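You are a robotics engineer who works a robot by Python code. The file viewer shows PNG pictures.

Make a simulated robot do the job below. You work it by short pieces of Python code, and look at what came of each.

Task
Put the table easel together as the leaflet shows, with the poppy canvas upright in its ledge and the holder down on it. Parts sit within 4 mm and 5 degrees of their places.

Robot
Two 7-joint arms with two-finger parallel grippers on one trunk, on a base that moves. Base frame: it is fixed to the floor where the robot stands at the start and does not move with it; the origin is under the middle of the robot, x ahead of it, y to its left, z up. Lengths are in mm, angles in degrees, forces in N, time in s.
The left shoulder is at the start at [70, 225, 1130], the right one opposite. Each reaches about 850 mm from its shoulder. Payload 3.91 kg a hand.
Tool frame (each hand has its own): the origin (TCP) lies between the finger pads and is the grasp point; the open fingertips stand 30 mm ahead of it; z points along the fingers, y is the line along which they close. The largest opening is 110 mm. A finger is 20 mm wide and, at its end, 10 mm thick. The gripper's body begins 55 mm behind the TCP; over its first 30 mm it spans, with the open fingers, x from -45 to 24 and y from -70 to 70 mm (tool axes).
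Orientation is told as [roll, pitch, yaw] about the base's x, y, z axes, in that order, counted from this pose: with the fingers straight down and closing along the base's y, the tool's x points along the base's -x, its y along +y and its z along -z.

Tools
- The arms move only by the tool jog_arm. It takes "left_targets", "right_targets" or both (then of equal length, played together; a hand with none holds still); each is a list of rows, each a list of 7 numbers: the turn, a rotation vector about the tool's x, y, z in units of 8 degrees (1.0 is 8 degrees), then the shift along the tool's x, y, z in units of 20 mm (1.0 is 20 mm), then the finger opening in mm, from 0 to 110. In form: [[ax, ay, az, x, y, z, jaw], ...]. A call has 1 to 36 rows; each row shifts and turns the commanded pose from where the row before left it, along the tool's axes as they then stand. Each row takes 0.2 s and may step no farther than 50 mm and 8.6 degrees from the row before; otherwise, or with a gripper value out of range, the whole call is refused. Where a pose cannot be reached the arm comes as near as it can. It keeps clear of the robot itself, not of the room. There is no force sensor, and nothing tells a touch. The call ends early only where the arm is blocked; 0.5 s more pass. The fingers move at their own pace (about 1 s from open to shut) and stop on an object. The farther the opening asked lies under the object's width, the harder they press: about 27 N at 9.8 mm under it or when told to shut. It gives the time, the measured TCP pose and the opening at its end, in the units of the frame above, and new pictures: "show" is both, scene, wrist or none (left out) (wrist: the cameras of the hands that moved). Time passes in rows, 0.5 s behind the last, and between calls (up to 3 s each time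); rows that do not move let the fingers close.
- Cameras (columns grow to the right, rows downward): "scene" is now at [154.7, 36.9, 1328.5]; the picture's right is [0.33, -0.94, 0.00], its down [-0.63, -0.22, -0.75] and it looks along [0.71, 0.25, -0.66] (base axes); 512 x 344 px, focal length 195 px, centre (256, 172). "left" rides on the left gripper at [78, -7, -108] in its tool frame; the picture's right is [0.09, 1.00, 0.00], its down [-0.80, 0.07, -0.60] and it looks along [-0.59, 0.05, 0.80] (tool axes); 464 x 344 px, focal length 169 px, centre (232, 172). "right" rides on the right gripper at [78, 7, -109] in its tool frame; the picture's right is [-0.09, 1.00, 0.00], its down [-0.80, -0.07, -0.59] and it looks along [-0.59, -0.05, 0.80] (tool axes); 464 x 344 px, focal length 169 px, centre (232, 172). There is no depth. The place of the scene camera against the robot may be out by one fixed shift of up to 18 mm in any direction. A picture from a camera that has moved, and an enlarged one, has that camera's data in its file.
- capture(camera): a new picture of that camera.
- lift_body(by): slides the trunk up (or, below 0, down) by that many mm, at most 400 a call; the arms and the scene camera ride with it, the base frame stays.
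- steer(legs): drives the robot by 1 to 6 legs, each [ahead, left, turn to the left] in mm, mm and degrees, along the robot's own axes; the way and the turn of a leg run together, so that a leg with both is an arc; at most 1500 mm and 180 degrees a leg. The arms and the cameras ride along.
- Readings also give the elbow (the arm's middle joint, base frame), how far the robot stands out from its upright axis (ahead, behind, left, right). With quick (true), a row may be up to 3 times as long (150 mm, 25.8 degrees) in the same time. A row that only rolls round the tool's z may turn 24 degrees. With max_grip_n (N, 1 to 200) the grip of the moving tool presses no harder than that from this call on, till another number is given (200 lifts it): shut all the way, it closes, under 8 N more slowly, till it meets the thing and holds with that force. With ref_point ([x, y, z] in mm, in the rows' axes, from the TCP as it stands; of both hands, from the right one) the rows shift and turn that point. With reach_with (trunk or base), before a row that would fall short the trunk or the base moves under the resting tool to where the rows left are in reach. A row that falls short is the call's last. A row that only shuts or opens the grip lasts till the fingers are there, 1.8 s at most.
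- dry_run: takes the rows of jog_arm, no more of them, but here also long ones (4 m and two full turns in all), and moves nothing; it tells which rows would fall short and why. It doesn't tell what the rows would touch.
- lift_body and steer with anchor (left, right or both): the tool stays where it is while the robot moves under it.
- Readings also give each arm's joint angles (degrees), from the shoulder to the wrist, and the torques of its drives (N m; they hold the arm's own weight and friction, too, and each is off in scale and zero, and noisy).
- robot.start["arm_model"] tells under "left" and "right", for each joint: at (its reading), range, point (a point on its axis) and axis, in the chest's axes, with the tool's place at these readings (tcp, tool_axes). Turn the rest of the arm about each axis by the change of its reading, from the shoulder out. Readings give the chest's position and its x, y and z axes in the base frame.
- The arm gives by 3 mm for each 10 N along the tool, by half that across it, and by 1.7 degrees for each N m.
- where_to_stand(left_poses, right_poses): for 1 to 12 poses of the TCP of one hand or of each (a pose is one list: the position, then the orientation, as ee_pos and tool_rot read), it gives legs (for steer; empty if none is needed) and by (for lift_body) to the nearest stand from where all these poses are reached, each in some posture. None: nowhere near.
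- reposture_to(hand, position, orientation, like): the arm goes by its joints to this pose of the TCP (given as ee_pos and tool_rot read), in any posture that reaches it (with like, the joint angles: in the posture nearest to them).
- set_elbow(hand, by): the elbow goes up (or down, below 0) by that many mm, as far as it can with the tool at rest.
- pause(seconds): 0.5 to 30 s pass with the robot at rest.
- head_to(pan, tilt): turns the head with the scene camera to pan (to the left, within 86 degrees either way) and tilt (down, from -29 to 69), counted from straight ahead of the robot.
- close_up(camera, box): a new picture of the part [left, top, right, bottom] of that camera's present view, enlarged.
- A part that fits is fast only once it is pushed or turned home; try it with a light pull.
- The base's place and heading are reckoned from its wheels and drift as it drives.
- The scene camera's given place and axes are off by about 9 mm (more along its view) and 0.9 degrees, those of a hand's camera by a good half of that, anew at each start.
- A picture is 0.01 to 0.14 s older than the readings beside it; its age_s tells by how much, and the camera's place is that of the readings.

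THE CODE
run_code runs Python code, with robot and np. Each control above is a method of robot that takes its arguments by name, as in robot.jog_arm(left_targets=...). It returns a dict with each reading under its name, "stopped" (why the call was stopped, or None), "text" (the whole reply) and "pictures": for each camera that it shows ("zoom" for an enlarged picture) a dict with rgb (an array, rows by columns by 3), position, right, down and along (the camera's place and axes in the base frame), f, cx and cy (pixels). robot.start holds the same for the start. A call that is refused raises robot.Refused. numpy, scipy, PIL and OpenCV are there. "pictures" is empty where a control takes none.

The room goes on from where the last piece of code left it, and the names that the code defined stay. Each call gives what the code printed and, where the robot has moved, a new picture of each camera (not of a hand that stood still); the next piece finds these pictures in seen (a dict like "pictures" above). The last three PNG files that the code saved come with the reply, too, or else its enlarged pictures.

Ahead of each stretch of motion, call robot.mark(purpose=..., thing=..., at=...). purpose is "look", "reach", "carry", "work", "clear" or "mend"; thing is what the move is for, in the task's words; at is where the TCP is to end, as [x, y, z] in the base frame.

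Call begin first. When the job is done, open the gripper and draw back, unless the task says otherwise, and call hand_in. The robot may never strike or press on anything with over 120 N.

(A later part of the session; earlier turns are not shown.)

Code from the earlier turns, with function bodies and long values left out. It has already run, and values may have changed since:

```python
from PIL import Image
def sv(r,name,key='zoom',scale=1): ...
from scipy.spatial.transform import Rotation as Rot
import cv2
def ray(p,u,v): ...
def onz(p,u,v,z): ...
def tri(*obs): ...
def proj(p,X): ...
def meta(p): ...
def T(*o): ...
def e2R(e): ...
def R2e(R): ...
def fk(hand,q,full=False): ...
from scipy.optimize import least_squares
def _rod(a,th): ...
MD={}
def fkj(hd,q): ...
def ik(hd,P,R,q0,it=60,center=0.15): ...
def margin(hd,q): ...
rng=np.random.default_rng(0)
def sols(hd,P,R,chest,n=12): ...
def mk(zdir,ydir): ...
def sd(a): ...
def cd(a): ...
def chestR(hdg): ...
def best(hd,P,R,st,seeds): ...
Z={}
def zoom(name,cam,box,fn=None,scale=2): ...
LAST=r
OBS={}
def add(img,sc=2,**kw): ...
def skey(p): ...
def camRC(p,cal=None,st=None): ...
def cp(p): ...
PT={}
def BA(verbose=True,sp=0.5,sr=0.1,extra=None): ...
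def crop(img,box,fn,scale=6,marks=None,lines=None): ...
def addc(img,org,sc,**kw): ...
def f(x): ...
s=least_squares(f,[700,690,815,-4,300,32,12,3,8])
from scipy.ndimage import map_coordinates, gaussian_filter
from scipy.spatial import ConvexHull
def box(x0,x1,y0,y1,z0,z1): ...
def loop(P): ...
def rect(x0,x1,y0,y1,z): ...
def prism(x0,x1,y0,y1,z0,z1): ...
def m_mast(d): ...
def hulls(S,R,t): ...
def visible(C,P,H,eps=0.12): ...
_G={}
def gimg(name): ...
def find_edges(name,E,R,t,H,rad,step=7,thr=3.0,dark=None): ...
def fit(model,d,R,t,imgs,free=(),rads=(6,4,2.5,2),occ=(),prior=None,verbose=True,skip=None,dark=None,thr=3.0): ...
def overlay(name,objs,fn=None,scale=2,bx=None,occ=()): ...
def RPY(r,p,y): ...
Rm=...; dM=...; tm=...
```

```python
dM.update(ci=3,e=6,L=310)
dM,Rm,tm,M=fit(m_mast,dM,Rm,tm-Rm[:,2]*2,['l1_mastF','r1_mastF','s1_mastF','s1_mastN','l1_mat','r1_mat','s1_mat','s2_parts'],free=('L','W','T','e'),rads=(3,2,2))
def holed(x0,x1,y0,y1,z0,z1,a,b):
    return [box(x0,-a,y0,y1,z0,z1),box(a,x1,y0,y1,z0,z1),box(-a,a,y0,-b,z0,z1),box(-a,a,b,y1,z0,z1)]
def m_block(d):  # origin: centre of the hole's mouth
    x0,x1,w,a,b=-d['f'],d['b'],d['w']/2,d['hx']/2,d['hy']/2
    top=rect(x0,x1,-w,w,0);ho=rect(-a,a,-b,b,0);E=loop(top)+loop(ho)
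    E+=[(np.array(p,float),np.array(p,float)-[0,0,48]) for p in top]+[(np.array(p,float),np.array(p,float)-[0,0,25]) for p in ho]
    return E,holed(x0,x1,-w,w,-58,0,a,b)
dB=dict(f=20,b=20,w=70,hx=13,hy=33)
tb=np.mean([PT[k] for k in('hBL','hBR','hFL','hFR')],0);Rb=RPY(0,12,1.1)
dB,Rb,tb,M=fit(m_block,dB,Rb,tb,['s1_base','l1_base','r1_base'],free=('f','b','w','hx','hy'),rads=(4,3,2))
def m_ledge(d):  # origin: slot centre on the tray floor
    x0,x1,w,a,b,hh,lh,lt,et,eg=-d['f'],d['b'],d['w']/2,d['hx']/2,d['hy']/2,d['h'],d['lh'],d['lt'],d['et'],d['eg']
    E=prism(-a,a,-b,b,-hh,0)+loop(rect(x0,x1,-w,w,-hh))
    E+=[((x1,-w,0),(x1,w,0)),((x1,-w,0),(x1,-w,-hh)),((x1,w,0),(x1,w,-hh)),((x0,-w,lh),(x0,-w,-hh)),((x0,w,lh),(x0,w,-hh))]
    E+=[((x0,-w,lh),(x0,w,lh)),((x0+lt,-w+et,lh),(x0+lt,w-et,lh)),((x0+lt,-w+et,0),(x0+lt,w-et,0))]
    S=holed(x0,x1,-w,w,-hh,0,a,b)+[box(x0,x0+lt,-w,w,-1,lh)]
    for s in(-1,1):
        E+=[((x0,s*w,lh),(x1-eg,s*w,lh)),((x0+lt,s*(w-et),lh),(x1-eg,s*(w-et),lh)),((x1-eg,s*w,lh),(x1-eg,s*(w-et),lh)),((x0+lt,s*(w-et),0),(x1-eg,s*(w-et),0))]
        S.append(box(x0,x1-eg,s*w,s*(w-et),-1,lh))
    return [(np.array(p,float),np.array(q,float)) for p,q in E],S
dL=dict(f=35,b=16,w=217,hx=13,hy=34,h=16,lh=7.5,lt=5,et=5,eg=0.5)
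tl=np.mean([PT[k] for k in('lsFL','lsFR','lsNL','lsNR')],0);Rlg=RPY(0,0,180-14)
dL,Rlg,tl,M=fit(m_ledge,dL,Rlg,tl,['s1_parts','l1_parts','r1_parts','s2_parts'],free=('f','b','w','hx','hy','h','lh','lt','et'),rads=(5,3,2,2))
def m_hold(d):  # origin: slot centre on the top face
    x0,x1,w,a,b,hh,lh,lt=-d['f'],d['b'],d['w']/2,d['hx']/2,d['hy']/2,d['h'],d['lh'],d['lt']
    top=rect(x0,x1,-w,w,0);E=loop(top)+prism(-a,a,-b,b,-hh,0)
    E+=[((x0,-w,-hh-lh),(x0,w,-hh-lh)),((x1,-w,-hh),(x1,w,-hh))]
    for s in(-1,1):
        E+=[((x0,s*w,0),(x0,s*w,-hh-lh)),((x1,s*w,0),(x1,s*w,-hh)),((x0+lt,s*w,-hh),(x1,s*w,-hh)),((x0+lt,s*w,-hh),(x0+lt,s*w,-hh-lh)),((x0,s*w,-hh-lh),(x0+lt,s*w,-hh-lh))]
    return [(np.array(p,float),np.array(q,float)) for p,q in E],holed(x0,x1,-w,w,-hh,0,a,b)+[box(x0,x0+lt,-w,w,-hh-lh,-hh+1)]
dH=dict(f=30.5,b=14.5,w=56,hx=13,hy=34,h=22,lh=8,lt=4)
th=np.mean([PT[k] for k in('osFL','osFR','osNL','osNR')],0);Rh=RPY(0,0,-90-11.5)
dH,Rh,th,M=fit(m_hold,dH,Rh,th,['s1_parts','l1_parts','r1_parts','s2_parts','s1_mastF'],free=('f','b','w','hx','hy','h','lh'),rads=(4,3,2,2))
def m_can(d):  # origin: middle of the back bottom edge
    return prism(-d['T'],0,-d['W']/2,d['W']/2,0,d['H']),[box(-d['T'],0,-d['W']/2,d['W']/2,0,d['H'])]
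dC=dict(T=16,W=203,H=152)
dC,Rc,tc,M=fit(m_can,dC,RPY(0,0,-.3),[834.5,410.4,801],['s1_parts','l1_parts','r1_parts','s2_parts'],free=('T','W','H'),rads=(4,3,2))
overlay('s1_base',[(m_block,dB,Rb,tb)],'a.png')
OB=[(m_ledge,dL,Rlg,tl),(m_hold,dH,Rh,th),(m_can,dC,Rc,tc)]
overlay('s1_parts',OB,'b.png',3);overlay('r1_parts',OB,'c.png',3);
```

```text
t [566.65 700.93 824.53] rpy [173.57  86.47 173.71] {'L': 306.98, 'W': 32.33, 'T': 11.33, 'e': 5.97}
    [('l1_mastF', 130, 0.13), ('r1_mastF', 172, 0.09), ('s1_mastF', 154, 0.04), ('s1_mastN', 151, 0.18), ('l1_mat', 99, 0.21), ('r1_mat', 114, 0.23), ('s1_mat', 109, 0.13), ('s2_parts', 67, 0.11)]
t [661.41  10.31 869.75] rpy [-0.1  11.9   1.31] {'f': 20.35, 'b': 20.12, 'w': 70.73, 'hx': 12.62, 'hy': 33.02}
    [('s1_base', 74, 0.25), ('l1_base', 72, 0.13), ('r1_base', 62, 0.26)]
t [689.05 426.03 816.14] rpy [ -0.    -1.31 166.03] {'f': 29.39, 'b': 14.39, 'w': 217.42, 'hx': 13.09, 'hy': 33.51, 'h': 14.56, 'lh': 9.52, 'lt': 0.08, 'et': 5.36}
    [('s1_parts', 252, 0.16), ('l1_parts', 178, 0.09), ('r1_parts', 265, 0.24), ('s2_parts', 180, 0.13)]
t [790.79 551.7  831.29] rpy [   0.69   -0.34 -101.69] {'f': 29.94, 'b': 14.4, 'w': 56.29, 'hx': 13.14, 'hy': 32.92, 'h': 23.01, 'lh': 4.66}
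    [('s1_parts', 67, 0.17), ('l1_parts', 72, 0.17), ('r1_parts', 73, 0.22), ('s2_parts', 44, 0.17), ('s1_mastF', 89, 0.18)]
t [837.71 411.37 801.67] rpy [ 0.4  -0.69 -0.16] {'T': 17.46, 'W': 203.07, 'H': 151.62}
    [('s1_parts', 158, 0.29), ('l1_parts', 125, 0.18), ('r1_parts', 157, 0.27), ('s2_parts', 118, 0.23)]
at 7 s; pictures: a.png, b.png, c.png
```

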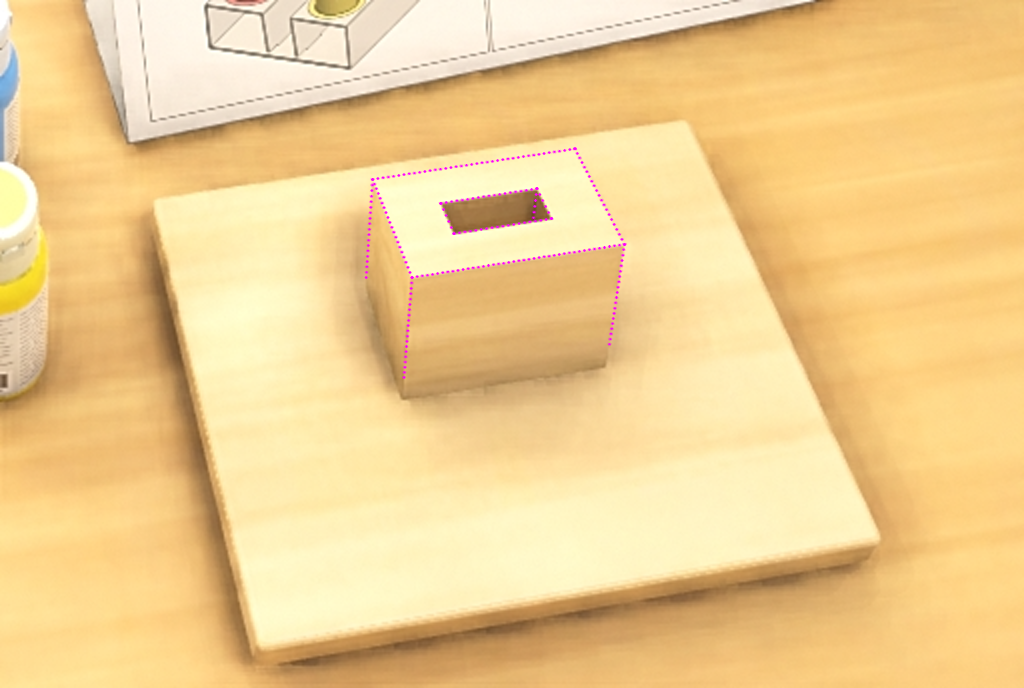

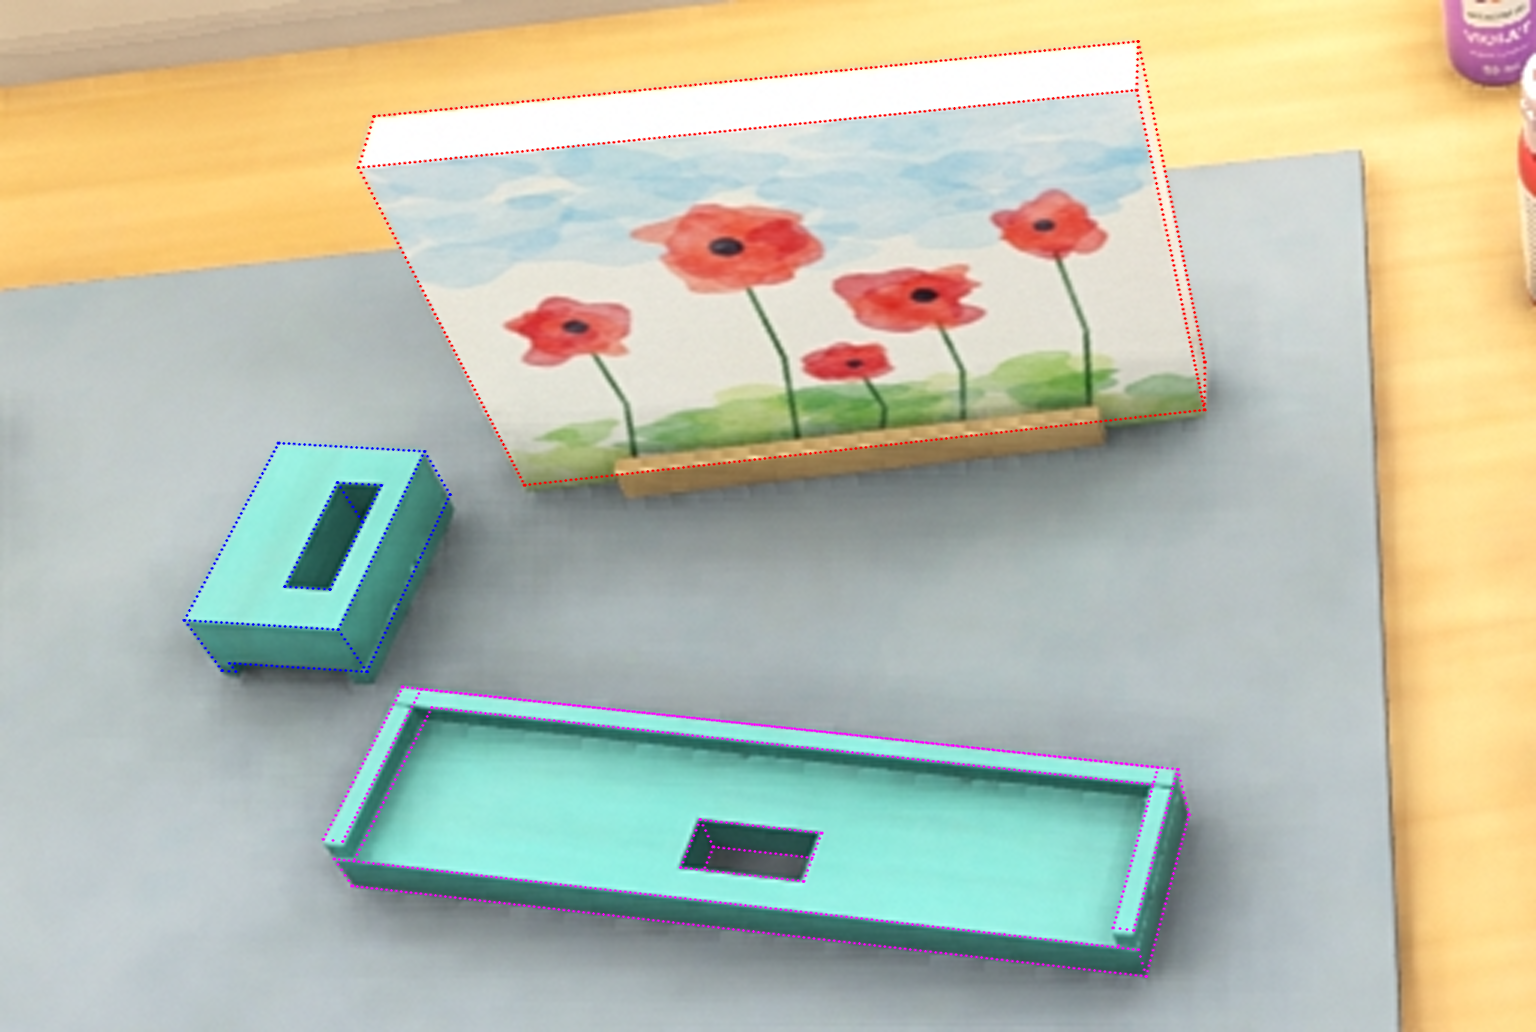

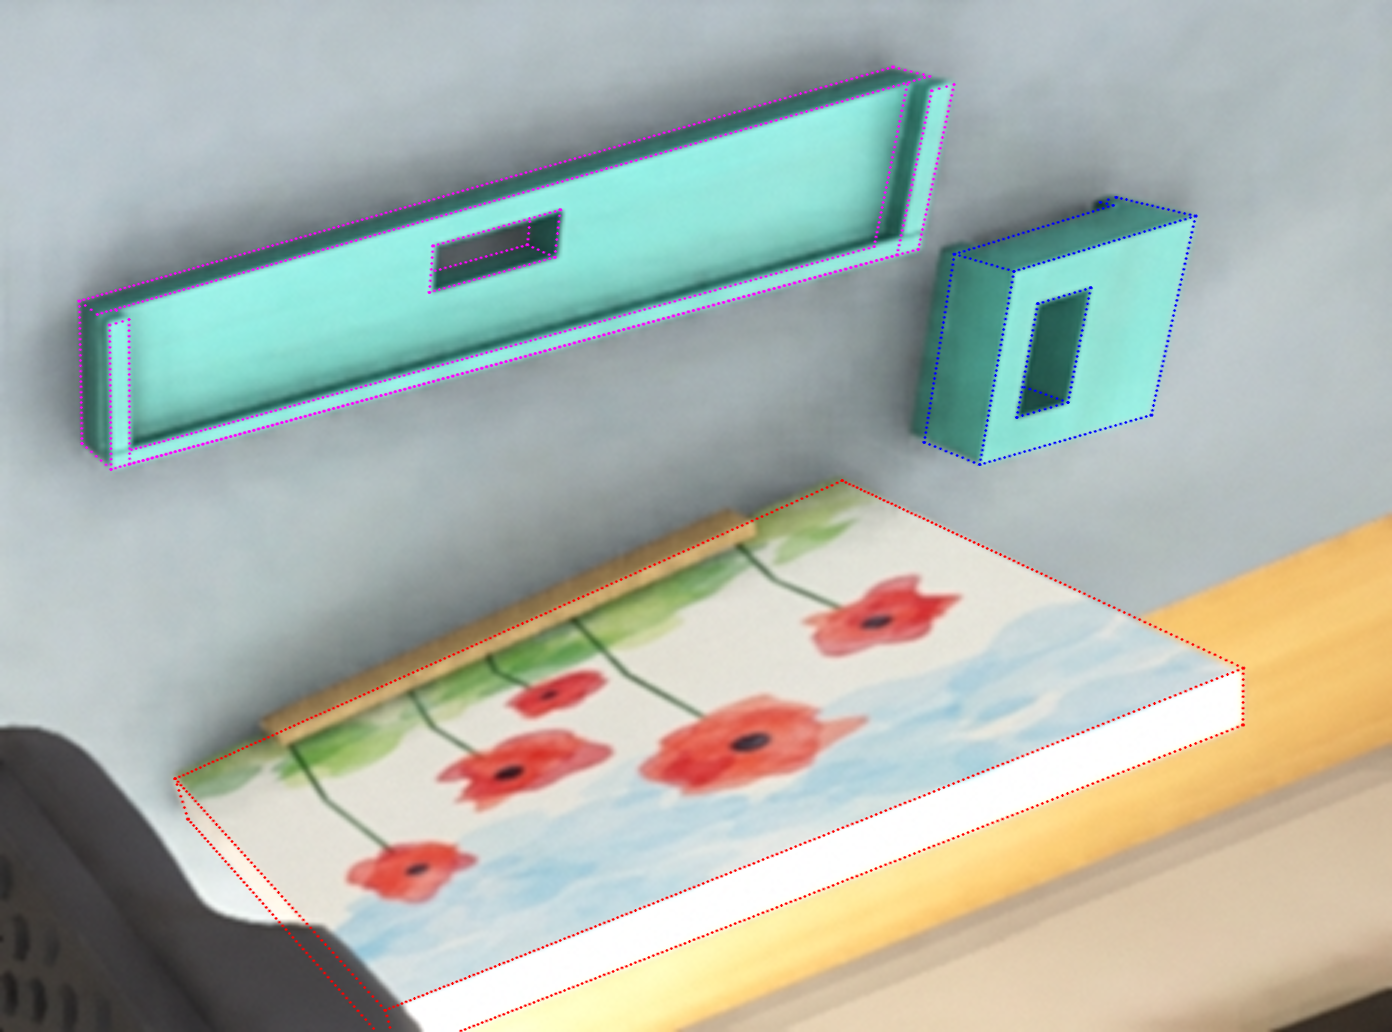

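```python
from scipy.interpolate import CubicSpline, PchipInterpolator
from scipy.spatial.transform import RotationSpline
def cur(hd): return np.array(LAST[hd+'_ee_pos'],float),e2R(LAST[hd+'_tool_rot'])
def chest(): return np.array(LAST['chest position']),np.array(LAST['chest axes']).T
print(chest())
def chestF():
    c,_=chest();return c,RPY(0,0,LAST['robot x, y, heading'][2])
def ikw(hd,P,R,q0,it=50,center=.15):
    c,C=chestF();return ik(hd,C.T@(np.array(P)-c),C.T@R,q0,it,center)
def ang(A,B): return np.degrees(np.linalg.norm(Rot.from_matrix(A.T@B).as_rotvec()))
def dense(start,wps,lin,rot):
    Ps=[np.array(start[0],float)]+[np.array(w[0],float) for w in wps];Rs=[start[1]]+[w[1] for w in wps]
    d=[max(np.linalg.norm(Ps[i+1]-Ps[i])/lin,ang(Rs[i],Rs[i+1])/rot,1e-3)/(wps[i][2] if len(wps[i])>2 else 1) for i in range(len(wps))]
    s=np.r_[0,np.cumsum(d)]
    fp=PchipInterpolator(s,np.array(Ps))
    Q=Rot.from_matrix(np.array(Rs)).as_quat()
    for i in range(1,len(Q)):
        if Q[i]@Q[i-1]<0:Q[i]*=-1
    fq=PchipInterpolator(s,Q)
    return s[-1],lambda u:(fp(u),Rot.from_quat(fq(u)).as_matrix())
def sample(start,wps,lin=36,rot=6.2,n=None,ease=True):
    Tt,f=dense(start,wps,lin,rot)
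    n0=n or max(1,int(np.ceil(Tt))+(2 if ease and Tt>2 else 0))
    while True:
        w=np.ones(n0)
        if ease and n0>=5: w[0]=w[-1]=.35;w[1]=w[-2]=.75
        u=np.cumsum(w)/w.sum()*Tt;u[-1]=Tt
        out=[f(x) for x in u];pr=[start]+out
        if all(np.linalg.norm(pr[i+1][0]-pr[i][0])<49 and ang(pr[i][1],pr[i+1][1])<8.5 for i in range(n0)) or n: return out
        n0+=1
def torows(start,path,jaw):
    jaw=np.broadcast_to(jaw,len(path));P,R=start;rows=[]
    for (p,r),j in zip(path,jaw):
        rows.append([float(x) for x in np.r_[np.degrees(Rot.from_matrix(R.T@r).as_rotvec())/8,R.T@(p-P)/20,j]]);P,R=p,r
    return rows
def show(r):
    for k in ('stopped','clock','left_ee_pos','left_tool_rot','left_finger_gap','left_joint angles','left_joint torques','right_ee_pos','right_tool_rot','right_joint angles','chest position'): print(k,r.get(k))
def simq(hd,path,q0=None):
    q=np.array(q0 if q0 is not None else LAST[hd+'_joint angles'],float);out=[]
    for P,R in path:
        q,ep,er=ikw(hd,P,R,q,it=16,center=.05);out.append((q,ep,er))
    return out
# right camera view test
CR=np.array([78,7,-109.]);CA=np.array([[-.09,1,0],[-.8,-.07,-.59],[-.59,-.05,.8]])
def camuv(P,R,X):
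    Y=CA@(R.T@(np.array(X)-P)-CR);return 232+169*Y[0]/Y[2],172+169*Y[1]/Y[2]
key=[tb,tb+Rb@[0,0,290],tb+Rb@[-20,-100,20],tb+Rb@[-20,-100,200]]
res=[]
q0=LAST['right_joint angles']
for C in ([560,-260,1080],[520,-250,1100],[600,-270,1120],[560,-280,1150]):
  for roll in range(0,360,45):
    d=np.array([680,10,1000.])-C;d/=np.linalg.norm(d)
    Rv=mk(d,np.cross([0,0,1],d))@RPY(0,0,roll)@RPY(0,15,0)
    P=C-Rv@CR
    q,ep,er=ikw('right',P,Rv,q0,it=70)
    if ep<2 and er<1: print(C,roll,np.round(P),np.round(R2e(Rv)),np.round(q),round(margin('right',q)),round(ang(cur('right')[1],Rv)),[tuple(int(a) for a in camuv(P,Rv,X)) for X in key])
```

```text
(array([ 172.6,  247.2, 1299.8]), array([[ 0.9 ,  0.44,  0.  ],
       [-0.44,  0.9 ,  0.  ],
       [-0.  , -0.  ,  1.  ]]))
[560, -260, 1080] 45 [ 647. -158. 1075.] [ 58. -36.   8.] [  73.   22. -111.   22.   77.   99. -172.] 0 83 [(183, 42), (287, 180), (141, 34), (239, 159)]
[560, -260, 1080] 90 [ 652. -170. 1040.] [75.  4. -9.] [  69.   20. -103.   16.   35.  105. -170.] 2 77 [(165, 101), (334, 121), (139, 123), (276, 142)]
[560, -260, 1080] 135 [ 631. -170. 1010.] [ 84.  47. -18.] [  62.   25.  -95.   24.   29.  101. -135.] 14 91 [(188, 151), (331, 31), (186, 181), (294, 101)]
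[560, -260, 1080] 180 [ 598. -158. 1002.] [   0.   90. -114.] [  60.   45.  -97.   57.   18.   79. -106.] 36 119 [(232, 171), (256, -31), (250, 194), (277, 54)]
[560, -260, 1080] 225 [ 571. -141. 1020.] [-84.  47. 150.] [ 52.  60. -80.  82.  -9.  58. -84.] 57 152 [(278, 156), (164, 0), (311, 162), (231, 36)]
[520, -250, 1100] 90 [ 621. -175. 1054.] [ 72.   5. -17.] [  72.   31. -116.   34.   71.   88. -137.] 13 73 [(170, 102), (330, 119), (149, 131), (270, 148)]
[520, -250, 1100] 135 [ 600. -173. 1025.] [ 79.  47. -29.] [  68.   41. -112.   49.   51.   80. -119.] 33 91 [(191, 149), (326, 32), (196, 181), (293, 110)]
[520, -250, 1100] 180 [ 569. -157. 1016.] [   0.   87. -122.] [  62.   58.  -98.   76.   11.   65. -113.] 49 122 [(233, 167), (253, -24), (257, 188), (284, 61)]
[520, -250, 1100] 225 [ 545. -136. 1034.] [-79.  47. 146.] [ 51.  70. -83.  96.  -0.  46. -78.] 48 157 [(276, 153), (166, 7), (312, 151), (241, 35)]
[600, -270, 1120] 180 [ 620. -174. 1029.] [   0.   83. -106.] [  71.   38. -105.   46.   13.   88. -106.] 27 110 [(232, 164), (260, -34), (240, 192), (265, 73)]
[600, -270, 1120] 225 [ 592. -158. 1046.] [-73.  47. 166.] [ 68.  55. -87.  73. -29.  64. -95.] 51 144 [(273, 151), (164, -4), (300, 166), (235, 59)]
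[600, -270, 1120] 270 [ 587. -143. 1079.] [-68.   6. 150.] [ 78.  62. -93.  89. -28.  49. -43.] 54 180 [(298, 109), (131, 85), (336, 99), (206, 75)]
[560, -280, 1150] 45 [ 643. -179. 1121.] [ 48. -30.  15.] [  83.   24. -119.   26.   78.  103. -165.] 6 76 [(195, 56), (282, 175), (159, 44), (229, 142)]
[560, -280, 1150] 90 [ 646. -196. 1090.] [65.  6. -9.] [  77.   24. -111.   21.   44.  107. -157.] 8 67 [(180, 102), (325, 121), (153, 118), (256, 137)]
[560, -280, 1150] 135 [ 623. -201. 1061.] [ 68.  47. -28.] [  72.   32. -107.   32.   39.   99. -121.] 16 82 [(197, 142), (323, 39), (191, 169), (273, 113)]
[560, -280, 1150] 180 [ 589. -191. 1053.] [   0.   79. -112.] [  78.   52. -108.   65.    1.   77. -116.] 38 112 [(233, 159), (256, -16), (246, 182), (269, 81)]
[560, -280, 1150] 225 [ 563. -172. 1070.] [-68.  47. 163.] [ 67.  66. -84.  86. -25.  56. -89.] 58 148 [(270, 146), (172, 10), (298, 155), (244, 62)]
at 7 s; pictures: none, as the robot has not moved
```

```python
C=np.array([510,-268,1110.]);d=np.array([680,10,1000.])-C;d/=np.linalg.norm(d)
Rpark=mk(d,np.cross([0,0,1],d))@RPY(0,0,105)@RPY(0,11,0);Ppark=C-Rpark@CR
print(Ppark,R2e(Rpark),ikw('right',Ppark,Rpark,LAST['right_joint angles'],70),[tuple(int(a) for a in camuv(Ppark,Rpark,X)) for X in key])
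beta=20
Gm=mk([cd(beta),0,-sd(beta)],[0,1,0])      # tool in the mast frame
gm=np.array([0,0,105.])-Gm[:,2]*14
Rg=Rm@Gm;Pg=tm+Rm@gm
print(Pg,R2e(Rg),'lowest finger corner',(Pg+Rg@[-10,0,30])[2],ikw('left',Pg,Rg,[62,74,-105,55,-71,18,92]))
Ppre=Pg+[-8,0,85]
sl=cur('left');sr=cur('right')
pl=sample(sl,[([680,610,1130],RPY(0,0,-8)@e2R([0,10,0])),(Ppre,Rg)])
pr=sample(sr,[([500,-120,1200],Rot.from_rotvec(Rot.from_matrix(Rpark@sr[1].T).as_rotvec()*.55).as_matrix()@sr[1]),(Ppark,Rpark)])
print(len(pl),len(pr));n=max(len(pl),len(pr))
pl=sample(sl,[([680,610,1130],RPY(0,0,-8)@e2R([0,10,0])),(Ppre,Rg)],n=n)
pr=sample(sr,[([500,-120,1200],Rot.from_rotvec(Rot.from_matrix(Rpark@sr[1].T).as_rotvec()*.55).as_matrix()@sr[1]),(Ppark,Rpark)],n=n)
rl=torows(sl,pl,np.linspace(110,62,n));rr=torows(sr,pr,110)
print(robot.dry_run(left_targets=rl,right_targets=rr)['text'])
print(robot.dry_run(left_targets=torows(sl,pl+[(Pg,Rg)],60))['text'])
```

```text
[ 611.12 -202.42 1050.94] [ 73.73  17.56 -25.45] (array([  71.89,   36.21, -115.55,   36.83,   66.18,   85.2 , -129.23]), np.float64(1.1718571004216928e-13), np.float64(1.0323933759322033e-14)) [(175, 106), (331, 78), (165, 137), (275, 122)]
[677.04 701.14 830.94] [ 0.43 23.51  0.3 ] lowest finger corner 799.4457335798878 (array([  59.66,   66.57, -106.89,   39.09,  -75.46,   25.65,   88.48]), np.float64(1.4210854715202004e-13), np.float64(2.009477137752486e-14))
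17 16
right hand would fall short: row 6, 7, 8, 9, 10, 11, 12, 13, 14, 15, 16, 17 (row 6: joint 1, 3, 7 at its end (1 is at the shoulder); short by 12.0 mm and 2.0 degrees; another posture of the arm reaches the last pose; with reach_with the robot looks for a place from which the rows are in reach)
left hand would fall short: row 18 (row 18: joint 1 at its end (1 is at the shoulder); short by 48.0 mm and 0.0 degrees; another posture of the arm reaches the last pose; with reach_with the robot looks for a place from which the rows are in reach)
at 7 s; pictures: scene
```

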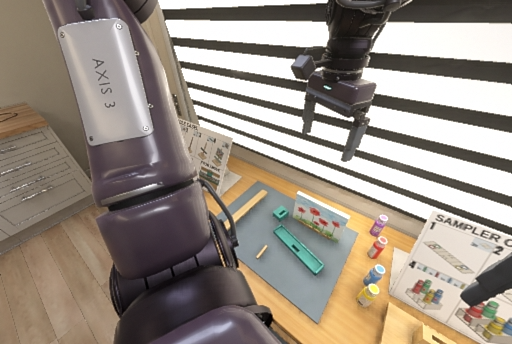

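```python
def jpath(hd,q1,n=11):
    c,C=chestF();q0=np.array(LAST[hd+'_joint angles'])
    for s in np.linspace(0,1,n):
        P,R,J,pts=fkj(hd,q0+(q1-q0)*s);print(round(s,1),'tcp',np.round(c+C@P),'elbow',np.round(c+C@pts[3]),'wrist',np.round(c+C@pts[5]),np.round(R2e(C@R)))
gm=np.array([0,0,105.])-Gm[:,2]*18;Pg=tm+Rm@gm
P1=np.array([668,680,985.]);R1=Rg
q1,ep,er=ikw('left',P1,R1,[62,74,-105,55,-71,18,92]);print(q1,ep,er);jpath('left',q1)
q2,ep,er=ikw('right',Ppark,Rpark,LAST['right_joint angles'],70);jpath('right',q2)
for P in (P1,Pg):
  for j1 in(40,60,80,100):
    q,ep,er=ikw('left',P,Rg,[j1,74,-45-j1,55,-71,18,92],center=0);print(np.round(q),round(ep,1))
```

```text
[  95.19   86.31 -109.03   65.8   -84.      7.54   93.39] 79.2622894648469 17.25204521306546
0.0 tcp [ 666.  402. 1319.] elbow [ 413.  565. 1550.] wrist [ 665.  402. 1509.] [  0.  -0. -26.]
0.1 tcp [ 691.  474. 1325.] elbow [ 393.  606. 1528.] wrist [ 674.  491. 1514.] [ -4.  -6. -16.]
0.2 tcp [ 704.  544. 1311.] elbow [ 379.  641. 1498.] wrist [ 675.  574. 1496.] [ -8. -10.  -7.]
0.3 tcp [ 709.  603. 1277.] elbow [ 372.  669. 1463.] wrist [ 674.  643. 1459.] [-12. -11.   0.]
0.4 tcp [ 711.  645. 1228.] elbow [ 372.  689. 1425.] wrist [ 675.  694. 1408.] [-16. -10.   6.]
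0.5 tcp [ 712.  670. 1170.] elbow [ 381.  702. 1388.] wrist [ 681.  724. 1350.] [-18.  -7.   9.]
0.6 tcp [ 713.  679. 1112.] elbow [ 396.  707. 1355.] wrist [ 691.  735. 1292.] [-18.  -4.  10.]
0.7 tcp [ 716.  677. 1059.] elbow [ 417.  706. 1327.] wrist [ 707.  730. 1241.] [-17.  -0.   9.]
0.8 tcp [ 722.  671. 1017.] elbow [ 443.  698. 1308.] wrist [ 726.  715. 1202.] [-13.   2.   6.]
0.9 tcp [732. 668. 988.] elbow [ 469.  686. 1298.] wrist [ 746.  695. 1176.] [-8.  5.  2.]
1.0 tcp [746. 673. 976.] elbow [ 496.  670. 1298.] wrist [ 768.  676. 1165.] [-1.  6. -2.]
0.0 tcp [ 450.  128. 1331.] elbow [ 170.  -52. 1591.] wrist [ 449.  129. 1521.] [ -0.  -0. -26.]
0.1 tcp [ 485.  154. 1345.] elbow [ 207.  -85. 1574.] wrist [ 495.  106. 1529.] [ 12.   8. -20.]
0.2 tcp [ 523.  161. 1362.] elbow [ 241. -115. 1549.] wrist [ 542.   72. 1529.] [ 25.  14. -15.]
0.3 tcp [ 565.  149. 1375.] elbow [ 270. -143. 1517.] wrist [ 587.   25. 1517.] [ 38.  17. -10.]
0.4 tcp [ 607.  118. 1375.] elbow [ 293. -167. 1479.] wrist [ 627.  -32. 1490.] [50. 19. -7.]
0.5 tcp [ 644.   73. 1359.] elbow [ 309. -188. 1437.] wrist [ 656.  -95. 1447.] [61. 19. -6.]
0.6 tcp [ 672.   17. 1324.] elbow [ 318. -206. 1391.] wrist [ 672. -161. 1389.] [69. 18. -7.]
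0.7 tcp [ 686.  -43. 1271.] elbow [ 319. -219. 1345.] wrist [ 669. -226. 1321.] [ 74.  18. -10.]
0.8 tcp [ 681. -102. 1205.] elbow [ 312. -228. 1298.] wrist [ 647. -284. 1246.] [ 77.  18. -15.]
0.9 tcp [ 657. -156. 1129.] elbow [ 298. -234. 1254.] wrist [ 606. -334. 1171.] [ 77.  18. -20.]
1.0 tcp [ 611. -202. 1051.] elbow [ 277. -236. 1213.] wrist [ 547. -374. 1102.] [ 74.  18. -25.]
[ 87.  86. -99.  65. -84.   7.  93.] 83.2
[ 110.   86. -126.   66.  -84.   10.   94.] 71.7
[ 129.   84. -147.   68.  -84.   13.   94.] 68.5
[ 129.   84. -147.   68.  -84.   13.   94.] 68.5
[ 51.  66. -88.  34. -82.  15.  82.] 0.0
[  60.   67. -107.   39.  -76.   25.   88.] 0.0
[  70.   67. -126.   44.  -69.   33.   95.] 0.0
[  79.   66. -142.   49.  -60.   39.  103.] 0.0
at 7 s; pictures: none, as the robot has not moved
```

```python
def ikfix(hd,P,R,q0,fix=2,it=25):
    q=np.array(q0,float);idx=[i for i in range(7) if i!=fix]
    for k in range(it):
        p,r,J,_=fkj(hd,q);e=np.r_[(P-p)/200.,Rot.from_matrix(R@r.T).as_rotvec()];n=np.linalg.norm(e)
        if n<1e-4:break
        if n>.4:e*=.4/n
        Jr=J[:,idx];q[idx]+=np.degrees(Jr.T@np.linalg.solve(Jr@Jr.T+2e-4*np.eye(6),e))
    return q,n
def wrap(a):return (a+180)%360-180
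def scan(hd,P,R,q0,j3s=range(-145,-20,15),pr=True,dz=0):
    c,C=chestF();Pl=C.T@(np.array(P)-c-[0,0,dz]);Rl=C.T@R;q=np.array(q0,float);out=[]
    for j3 in j3s:
        q=q.copy();q[2]=j3;qn,n=ikfix(hd,Pl,Rl,q)
        if n>2e-3: continue
        q=qn
        alt=q.copy();alt[4]+=180;alt[5]*=-1;alt[6]+=180;alt,n2=ikfix(hd,Pl,Rl,alt)
        cs=[wrap(q)]+([wrap(alt)] if n2<2e-3 else []);b=max(cs,key=lambda x:margin(hd,x));out.append(b)
        if pr:print('    ',np.round(b).astype(int),round(margin(hd,b)))
    return out
Rins=Rb@Gm;Pins=tb+Rb@gm
for nm,P,R in [('grasp',Pg,Rg),('pre',Pg+[0,0,80],Rg),('pre2',Pg+[0,-20,160],e2R([0,8,0])),('mid',[670,450,1080],e2R([0,-20,0])),('mid2',[670,220,1060],e2R([0,-45,0])),('above',Pins+Rb[:,2]*25,Rins),('home',Pins-Rb[:,2]*50,Rins)]:
    print(nm,np.round(P));scan('left',P,R,[79,66,-145,60,-60,39,103])
```

```text
grasp [679. 701. 835.]
     [  80   66 -145   50  -58   40  105] 2
     [  72   67 -130   46  -67   35   97] 17
     [  64   67 -115   41  -73   29   91] 11
     [  57   66 -100   37  -78   22   86] 6
     [ 50  65 -85  33 -83  14  81] 1
     [ 45  64 -70  29 -86   4  77] -2
     [ 40  62 -55  25 -89  -6  73] -5
     [ 37  61 -40  21 -91 -18  70] -7
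     [ 34  59 -25  19 -92 -31  67] -8
pre [679. 701. 915.]
     [ 101   75 -145   58  -78   29   94] 2
     [  91   77 -130   55  -82   23   91] 2
     [  81   78 -115   53  -86   19   89] -2
     [  70   78 -100   52  -88   14   87] -4
     [ 60  78 -85  50 -91   9  86] -7
     [ 50  77 -70  48 -94   4  85] -10
     [ 41  76 -55  47 -96  -2  83] -12
     [ 33  74 -40  44 -99  -9  82] -15
     [  27   71  -25   41 -103  -19   81] -19
pre2 [679. 681. 995.]
     [ 134  104 -130   79 -100   -9   97] -16
     [ 112  101 -115   81  -94   -2   98] -10
     [  92  100 -100   83  -90    2   99] -6
     [ 73 100 -85  84 -87   6 100] -3
     [ 53 101 -70  85 -83   9 101] 1
     [ 32 103 -55  86 -77  14 103] 7
     [ -6 118 -40  92 -51  30 117] 29
mid [ 670  450 1080]
     [ 161  105 -145  132 -101  -18  149] -17
     [ 142  101 -130  133  -95  -16  150] -11
     [ 125   99 -115  133  -91  -14  150] -7
     [ 109   98 -100  133  -88  -13  150] -4
     [ 93  98 -85 134 -86 -12 151] -2
     [ 76  99 -70 134 -84 -12 151] 0
     [ 60 100 -55 134 -81 -10 151] 3
     [ 42 103 -40 135 -76  -9 152] 8
     [ 19 115 -25 136 -62  -4 155] 8
mid2 [ 670  220 1060]
     [ 134    8 -145  130  -60  -23 -135] 2
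     [ 120   24 -130  129  -79  -31 -141] 5
     [ 106   33 -115  127  -93  -38 -144] -9
     [  92   36 -100  125 -106  -44 -145] -22
     [  51   52  -85  131   56 -104   46] 11
     [  39   51  -70  132   42 -102   52] 12
     [  27   49  -55  133   25 -101   60] 11
     [  16   43  -40  133    4 -100   69] 11
     [  6 -20 -25 126 102 -42 -74] -18
above [ 673.   11. 1006.]
     [ 112  -30 -145   83  -71  -12 -130] -7
     [ 100  -18 -130   79  -84  -29 -139] 0
     [  89  -10 -115   75  -95  -46 -145] -11
     [  62   11 -100   88   44 -102   69] 13
     [  56   14  -85   92    0 -100  100] 15
     [ 37 -10 -70  71 105 -62 -13] -21
     [  44    0  -55   78  -85 -112  160] -1
     [ 15 -26 -40  79  82 -26 -22] -3
     [  4 -41 -25  84  67  -8 -32] -18
home [657.  10. 933.]
     [  94  -29 -145   71  -76  -23 -133] -6
     [  85  -19 -130   68  -85  -40 -141] -1
     [  76  -12 -115   65  -91  -57 -148] -7
     [  55   10 -100   83   25  -96   90] 19
     [  58   -6  -85   61 -100  -90 -161] -16
     [  50  -10  -70   53 -115 -107 -154] -31
     [  42  -11  -55   54 -114 -122 -165] -30
     [  35  -15  -40   51 -118 -138 -171] -34
     [  31  -21  -25   48 -122 -154 -177] -39
at 7 s; pictures: none, as the robot has not moved
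```

```python
def ik2(hd,P,R,q0,it=40,k=.25):
    rg=MD[hd]['rg'];q=np.array(q0,float);lo,hi=rg[:,0],rg[:,1]
    for i in range(it):
        p,r,J,_=fkj(hd,q);e=np.r_[(P-p)/200.,Rot.from_matrix(R@r.T).as_rotvec()];n=np.linalg.norm(e)
        if n>.4:e*=.4/n
        g=(np.exp(-(q-lo)/15)-np.exp(-(hi-q)/15))*k*(i<it-5)
        w=np.ones(7)
        for _ in range(3):
            Jw=J*w;Ji=Jw.T@np.linalg.inv(Jw@Jw.T+3e-4*np.eye(6));dq=np.degrees(Ji@e+(np.eye(7)-Ji@Jw)@(g*w))*w
            bad=((q<=lo+1e-6)&(dq<0))|((q>=hi-1e-6)&(dq>0))
            if not bad.any():break
            w[bad]=0
        q=np.clip(q+dq*min(1,20/max(np.abs(dq).max(),1e-9)),lo,hi)
    p,r,J,_=fkj(hd,q);return q,np.linalg.norm(P-p),ang(R,r)
def ikw(hd,P,R,q0,it=40,center=.25,dz=0):
    c,C=chestF();return ik2(hd,C.T@(np.array(P)-c-[0,0,dz]),C.T@R,q0,it,center)
def allsol(hd,P,R,n=14,dz=0):
    rg=MD[hd]['rg'];out=[]
    for i in range(n):
        q,ep,er=ikw(hd,P,R,rng.uniform(rg[:,0]*.8,rg[:,1]*.8),60,dz=dz)
        if ep<1 and er<.5 and not any(np.abs(q-o).max()<25 for o in out):out.append(q)
    return sorted(out,key=lambda q:-margin(hd,q))
def fq(hd,q):return f"{np.round(q).astype(int).tolist()}({margin(hd,q):.0f})"
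for beta in (0,10):
    Gm=mk([cd(beta),0,-sd(beta)],[0,1,0]);gm=np.array([0,0,115.])-Gm[:,2]*17;Rg=Rm@Gm;Pg=tm+Rm@gm;Rins=Rb@Gm;Pins=tb+Rb@gm
    print('beta',beta)
    for nm,P,R in [('grasp',Pg,Rg),('pre',Pg+[0,0,90],Rg),('mid',[700,520,1040],e2R([0,-20,0])),('mid2',[700,260,1060],e2R([0,-50,0])),('above',Pins+Rb[:,2]*25,Rins),('home',Pins-Rb[:,2]*50,Rins)]:
        print('  ',nm,np.round(P),[fq('left',q) for q in allsol('left',P,R)[:4]])
```

```text
beta 0
   grasp [682. 701. 834.] ['[46, 89, -90, 73, -51, 12, 104](33)', '[-24, 86, -14, 71, -56, 8, 99](28)', '[7, 15, 67, 78, -24, -97, -18](18)', '[5, 18, 52, 75, 40, -97, -67](18)']
   pre [682. 701. 924.] ['[-11, 110, -42, 87, -41, 23, 117](37)', '[36, 100, -70, 83, -61, 12, 103](23)', '[135, 49, 136, 90, 5, 30, 146](11)', '[9, 16, 65, 90, -11, -111, -30](4)']
   mid [ 700  520 1040] ['[27, 116, -47, 126, -50, -5, 138](18)', '[4, -1, 43, 128, 8, -111, -25](4)', '[98, -14, 98, 123, 78, -17, -172](0)', '[-56, 70, 62, 122, -84, -20, 128](0)']
   mid2 [ 700  260 1060] ['[30, 59, -63, 133, 44, -92, 48](11)', '[3, 39, -16, 133, -34, -92, 90](11)', '[122, 31, -137, 130, -76, -41, -147](8)', '[0, -20, -16, 129, 84, -45, -68](0)']
   above [ 674.   11. 1010.] ['[68, 9, -105, 87, -10, -106, 124](9)', '[11, -22, -46, 75, 78, -8, -9](1)']
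   home [658.  10. 937.] ['[64, 3, -115, 77, -3, -103, 127](12)', '[11, -22, -46, 61, 77, -4, 4](1)']
beta 10
   grasp [685. 701. 834.] ['[49, 79, -88, 57, -67, 15, 95](17)', '[6, 21, 57, 70, -8, -103, -25](12)', '[5, 24, 45, 68, 31, -103, -55](12)', '[26, 77, -55, 53, -74, 6, 89](10)']
   pre [685. 701. 924.] ['[-37, 110, -18, 77, -51, 33, 113](29)', '[33, 89, -57, 67, -81, 9, 94](3)']
   mid [ 700  520 1040] ['[55, 109, -65, 124, -63, -10, 134](20)', '[26, 117, -46, 126, -49, -5, 138](18)', '[3, 1, 42, 128, 11, -112, -26](3)', '[98, -14, 98, 123, 78, -17, -172](0)']
   mid2 [ 700  260 1060] ['[21, 57, -51, 133, 31, -91, 55](11)', '[6, 48, -27, 134, -7, -91, 75](10)', '[122, 31, -137, 130, -76, -41, -147](8)', '[0, -20, -16, 129, 84, -45, -68](0)']
   above [ 675.   11. 1013.] ['[67, 11, -106, 90, 23, -103, 93](12)', '[14, -23, -45, 78, 81, -19, -15](0)']
   home [659.  10. 940.] ['[61, 8, -108, 82, 10, -99, 110](16)', '[12, -20, -48, 67, 79, -18, -1](3)']
at 7 s; pictures: none, as the robot has not moved
```

```python
def onp(p,u,v,ax,val):
    o,d=ray(cp(p),u,v);return o+d*(val-o[ax])/d[ax]
b0=onp('s1_mat',96/2,385/2,2,796);print('leaflet foot',b0,'top',onp('s2_leaf',1046/3,314/3,1,b0[1]))
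print('other leaflet top-left',onp('s2_parts',0,0,1,113) if 0 else '', )
p=seen['scene'];p['cam']='scene';print(onp(p,434,207,1,113))
for n,(u,v) in dict(yellow=(258,254),blue=(256,238),red=(249,218),violet=(243,200)).items(): print(n,onp('s1',u,v,2,796))
print('yellow cap',tri((cp('l1_base'),779/2,362/2),(cp('r1_base'),905/2,328/2)))
beta=8
Gm=mk([cd(beta),0,-sd(beta)],[0,1,0]);gm=np.array([0,0,118.])-Gm[:,2]*16;Rg=Rm@Gm;Pg=tm+Rm@gm
print(Pg,R2e(Rg),'lowest',(Pg+Rg@[-10,0,30])[2])
P1=Pg+[10,0,100];R1=e2R([0,6,0])
for j3 in(-80,-95,-110):
    c,C=chestF();q,n=ikfix('left',C.T@(P1-c),C.T@R1,[55,95,j3,75,-65,12,100]);print(fq('left',q),n)
q1,n=ikfix('left',C.T@(P1-c),C.T@R1,[55,95,-90,75,-65,12,100]);jpath('left',q1)
print([fq('right',q) for q in allsol('right',Ppark,Rpark)])
```

```text
leaflet foot [698.89 867.2  796.  ] top [ 844.17  867.2  1067.85]
other leaflet top-left 
[ 960.04  113.   1027.02]
yellow [675.35 174.66 796.  ]
blue [741.91 173.61 796.  ]
red [841.86 191.67 796.  ]
violet [949.2  209.67 796.  ]
yellow cap (array([672.96, 172.85, 893.27]), [0.3, 0.3])
[687.62 701.15 832.99] [ 0.4  11.51  0.21] lowest 801.597563073708
[54, 95, -80, 75, -72, 10, 98](12) 6.554405659418437e-05
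[71, 95, -95, 75, -74, 8, 97](10) 3.48405350647193e-06
[88, 95, -110, 74, -75, 7, 96](9) 1.3284542193448594e-07
0.0 tcp [ 666.  402. 1319.] elbow [ 413.  565. 1550.] wrist [ 665.  402. 1509.] [  0.  -0. -26.]
0.1 tcp [ 691.  461. 1316.] elbow [ 402.  597. 1532.] wrist [ 679.  474. 1506.] [ -2.  -5. -19.]
0.2 tcp [ 708.  520. 1300.] elbow [ 393.  626. 1509.] wrist [ 686.  542. 1488.] [ -5.  -8. -12.]
0.3 tcp [ 717.  575. 1271.] elbow [ 388.  651. 1483.] wrist [ 690.  602. 1457.] [-7. -9. -6.]
0.4 tcp [ 721.  620. 1230.] elbow [ 386.  671. 1454.] wrist [ 691.  652. 1415.] [-9. -9. -1.]
0.5 tcp [ 720.  655. 1180.] elbow [ 389.  687. 1424.] wrist [ 693.  689. 1365.] [-11.  -8.   3.]
0.6 tcp [ 716.  679. 1126.] elbow [ 396.  697. 1395.] wrist [ 695.  712. 1312.] [-11.  -5.   5.]
0.7 tcp [ 711.  692. 1070.] elbow [ 407.  702. 1367.] wrist [ 699.  723. 1257.] [-10.  -3.   6.]
0.8 tcp [ 705.  698. 1018.] elbow [ 422.  703. 1341.] wrist [ 704.  723. 1206.] [-7.  0.  5.]
0.9 tcp [700. 700. 971.] elbow [ 439.  699. 1320.] wrist [ 710.  714. 1160.] [-4.  3.  3.]
1.0 tcp [698. 701. 933.] elbow [ 459.  691. 1302.] wrist [ 717.  701. 1122.] [0. 6. 0.]
['[81, 41, -103, 48, -45, 81, 135](34)', '[77, 40, -121, 46, 52, 81, -144](26)']
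at 7 s; pictures: none, as the robot has not moved
```

```python
def L(x):return [round(float(a),2) for a in x]
robot.mark(purpose='reach',thing='mast',at=L(P1))
r=robot.reposture_to(hand='left',position=L(P1),orientation=L(R2e(R1)),like=L(q1));LAST=r;show(r)
robot.mark(purpose='clear',thing='right hand, out of the way beside the easel',at=L(Ppark))
r=robot.reposture_to(hand='right',position=L(Ppark),orientation=L(R2e(Rpark)),like=L(q2));LAST=r
robot.mark(purpose='look',thing='easel base and parts',at=L(P1))
r=robot.head_to(pan=19,tilt=46);LAST=r;show(r)
```

```text
stopped None
clock 10.5
left_ee_pos [699.3, 700.8, 932.2]
left_tool_rot [-0.2, 6.2, -0.2]
left_finger_gap 110.2
left_joint angles [53.8, 95.3, -78.7, 75.7, -72.8, 9.9, 97.5]
left_joint torques [6.09, 14.27, 4.86, -1.91, -0.15, 0.08, 0.12]
right_ee_pos [453.2, 127.4, 1329.6]
right_tool_rot [-0.2, 0.1, -26.0]
right_joint angles [170.0, 12.1, -114.4, 110.0, -48.0, 70.8, -161.1]
chest position [172.6, 250.1, 1297.4]
stopped None
clock 16.8
left_ee_pos [700.1, 701.6, 930.9]
left_tool_rot [-0.2, 6.2, -0.1]
left_finger_gap 110.2
left_joint angles [53.6, 95.4, -79.0, 75.6, -72.2, 10.2, 97.4]
left_joint torques [5.9, 13.77, 4.71, -2.29, -0.24, 0.1, 0.1]
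right_ee_pos [611.4, -202.9, 1051.4]
right_tool_rot [73.7, 17.6, -25.4]
right_joint angles [72.6, 36.5, -116.2, 37.5, 68.0, 84.7, -127.7]
chest position [174.3, 247.4, 1298.9]
at 17 s; pictures: scene, right, left
```

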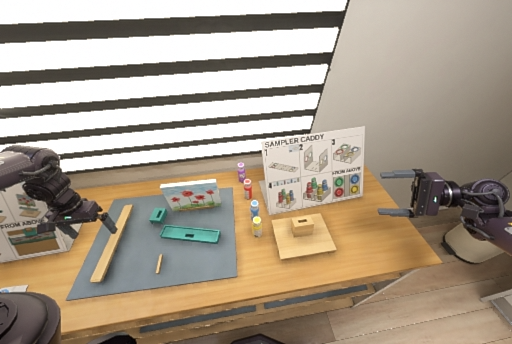

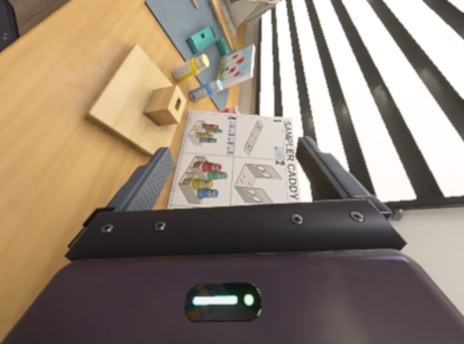

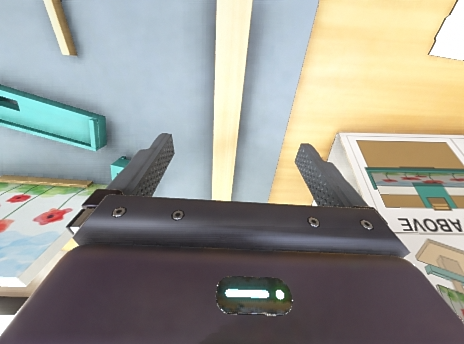

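```python
zoom('r2_base','right',[125,70,205,130],'a.png')
zoom('l2_led','left',[0,80,140,184],'b.png')
zoom('s3_hand','scene',[40,185,140,252],'c.png')
zoom('s3_base','scene',[263,205,349,263]);zoom('s3_parts','scene',[135,172,245,247]);zoom('s3_mat','scene',[60,175,245,302]);zoom('l2_mast','left',[100,0,364,200]);zoom('l2_can','left',[0,160,110,242]);zoom('r2_parts','right',[165,15,275,105])
for c in ('scene','left','right'):
    p=seen[c];p['cam']=c;p['state']={k:v for k,v in LAST.items() if k not in('pictures','text')};Z[c[0]+'3' if c=='scene' else c[0]+'2']=p
```

```text
at 17 s; pictures: a.png, b.png, c.png
```

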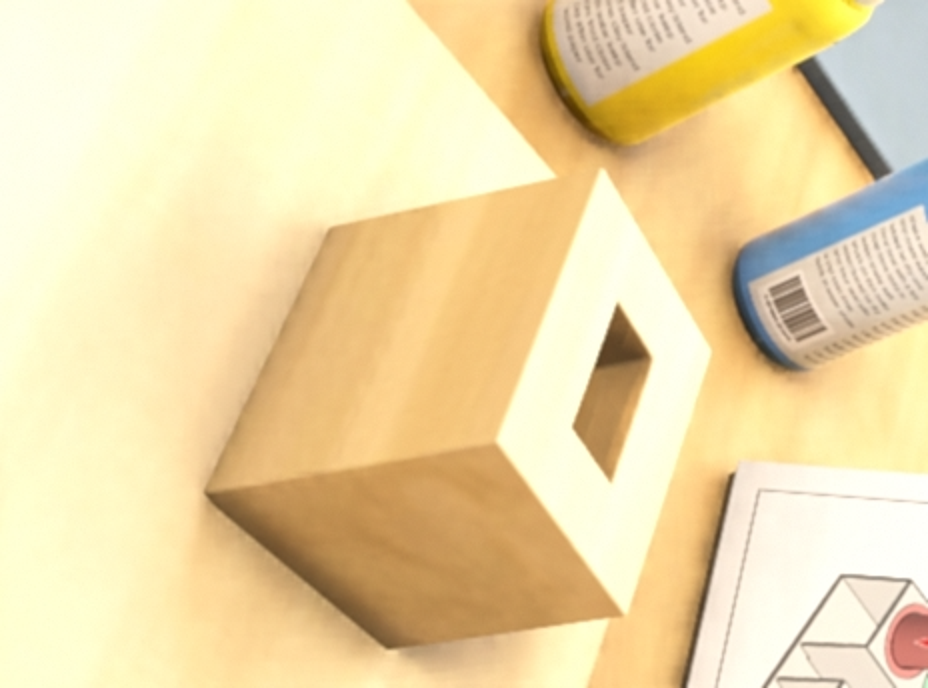

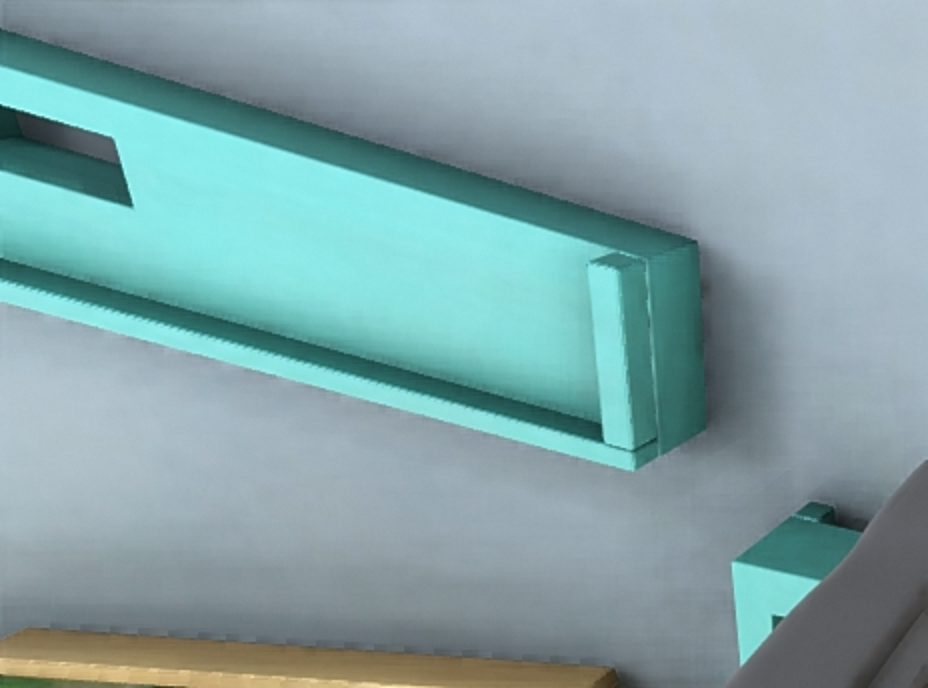

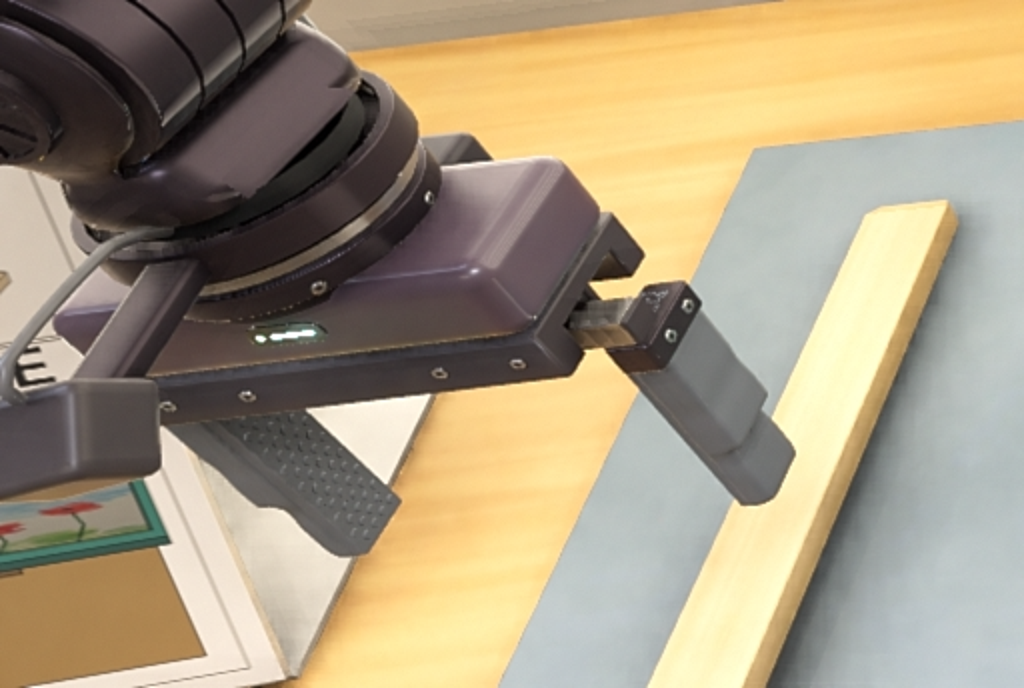

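```python
overlay('r2_base',[(m_block,dB,Rb,tb)],'a.png');overlay('l2_mast',[(m_mast,dM,Rm,tm)],'b.png');overlay('l2_led',OB,'c.png');
```

```text
at 17 s; pictures: a.png, b.png, c.png
```

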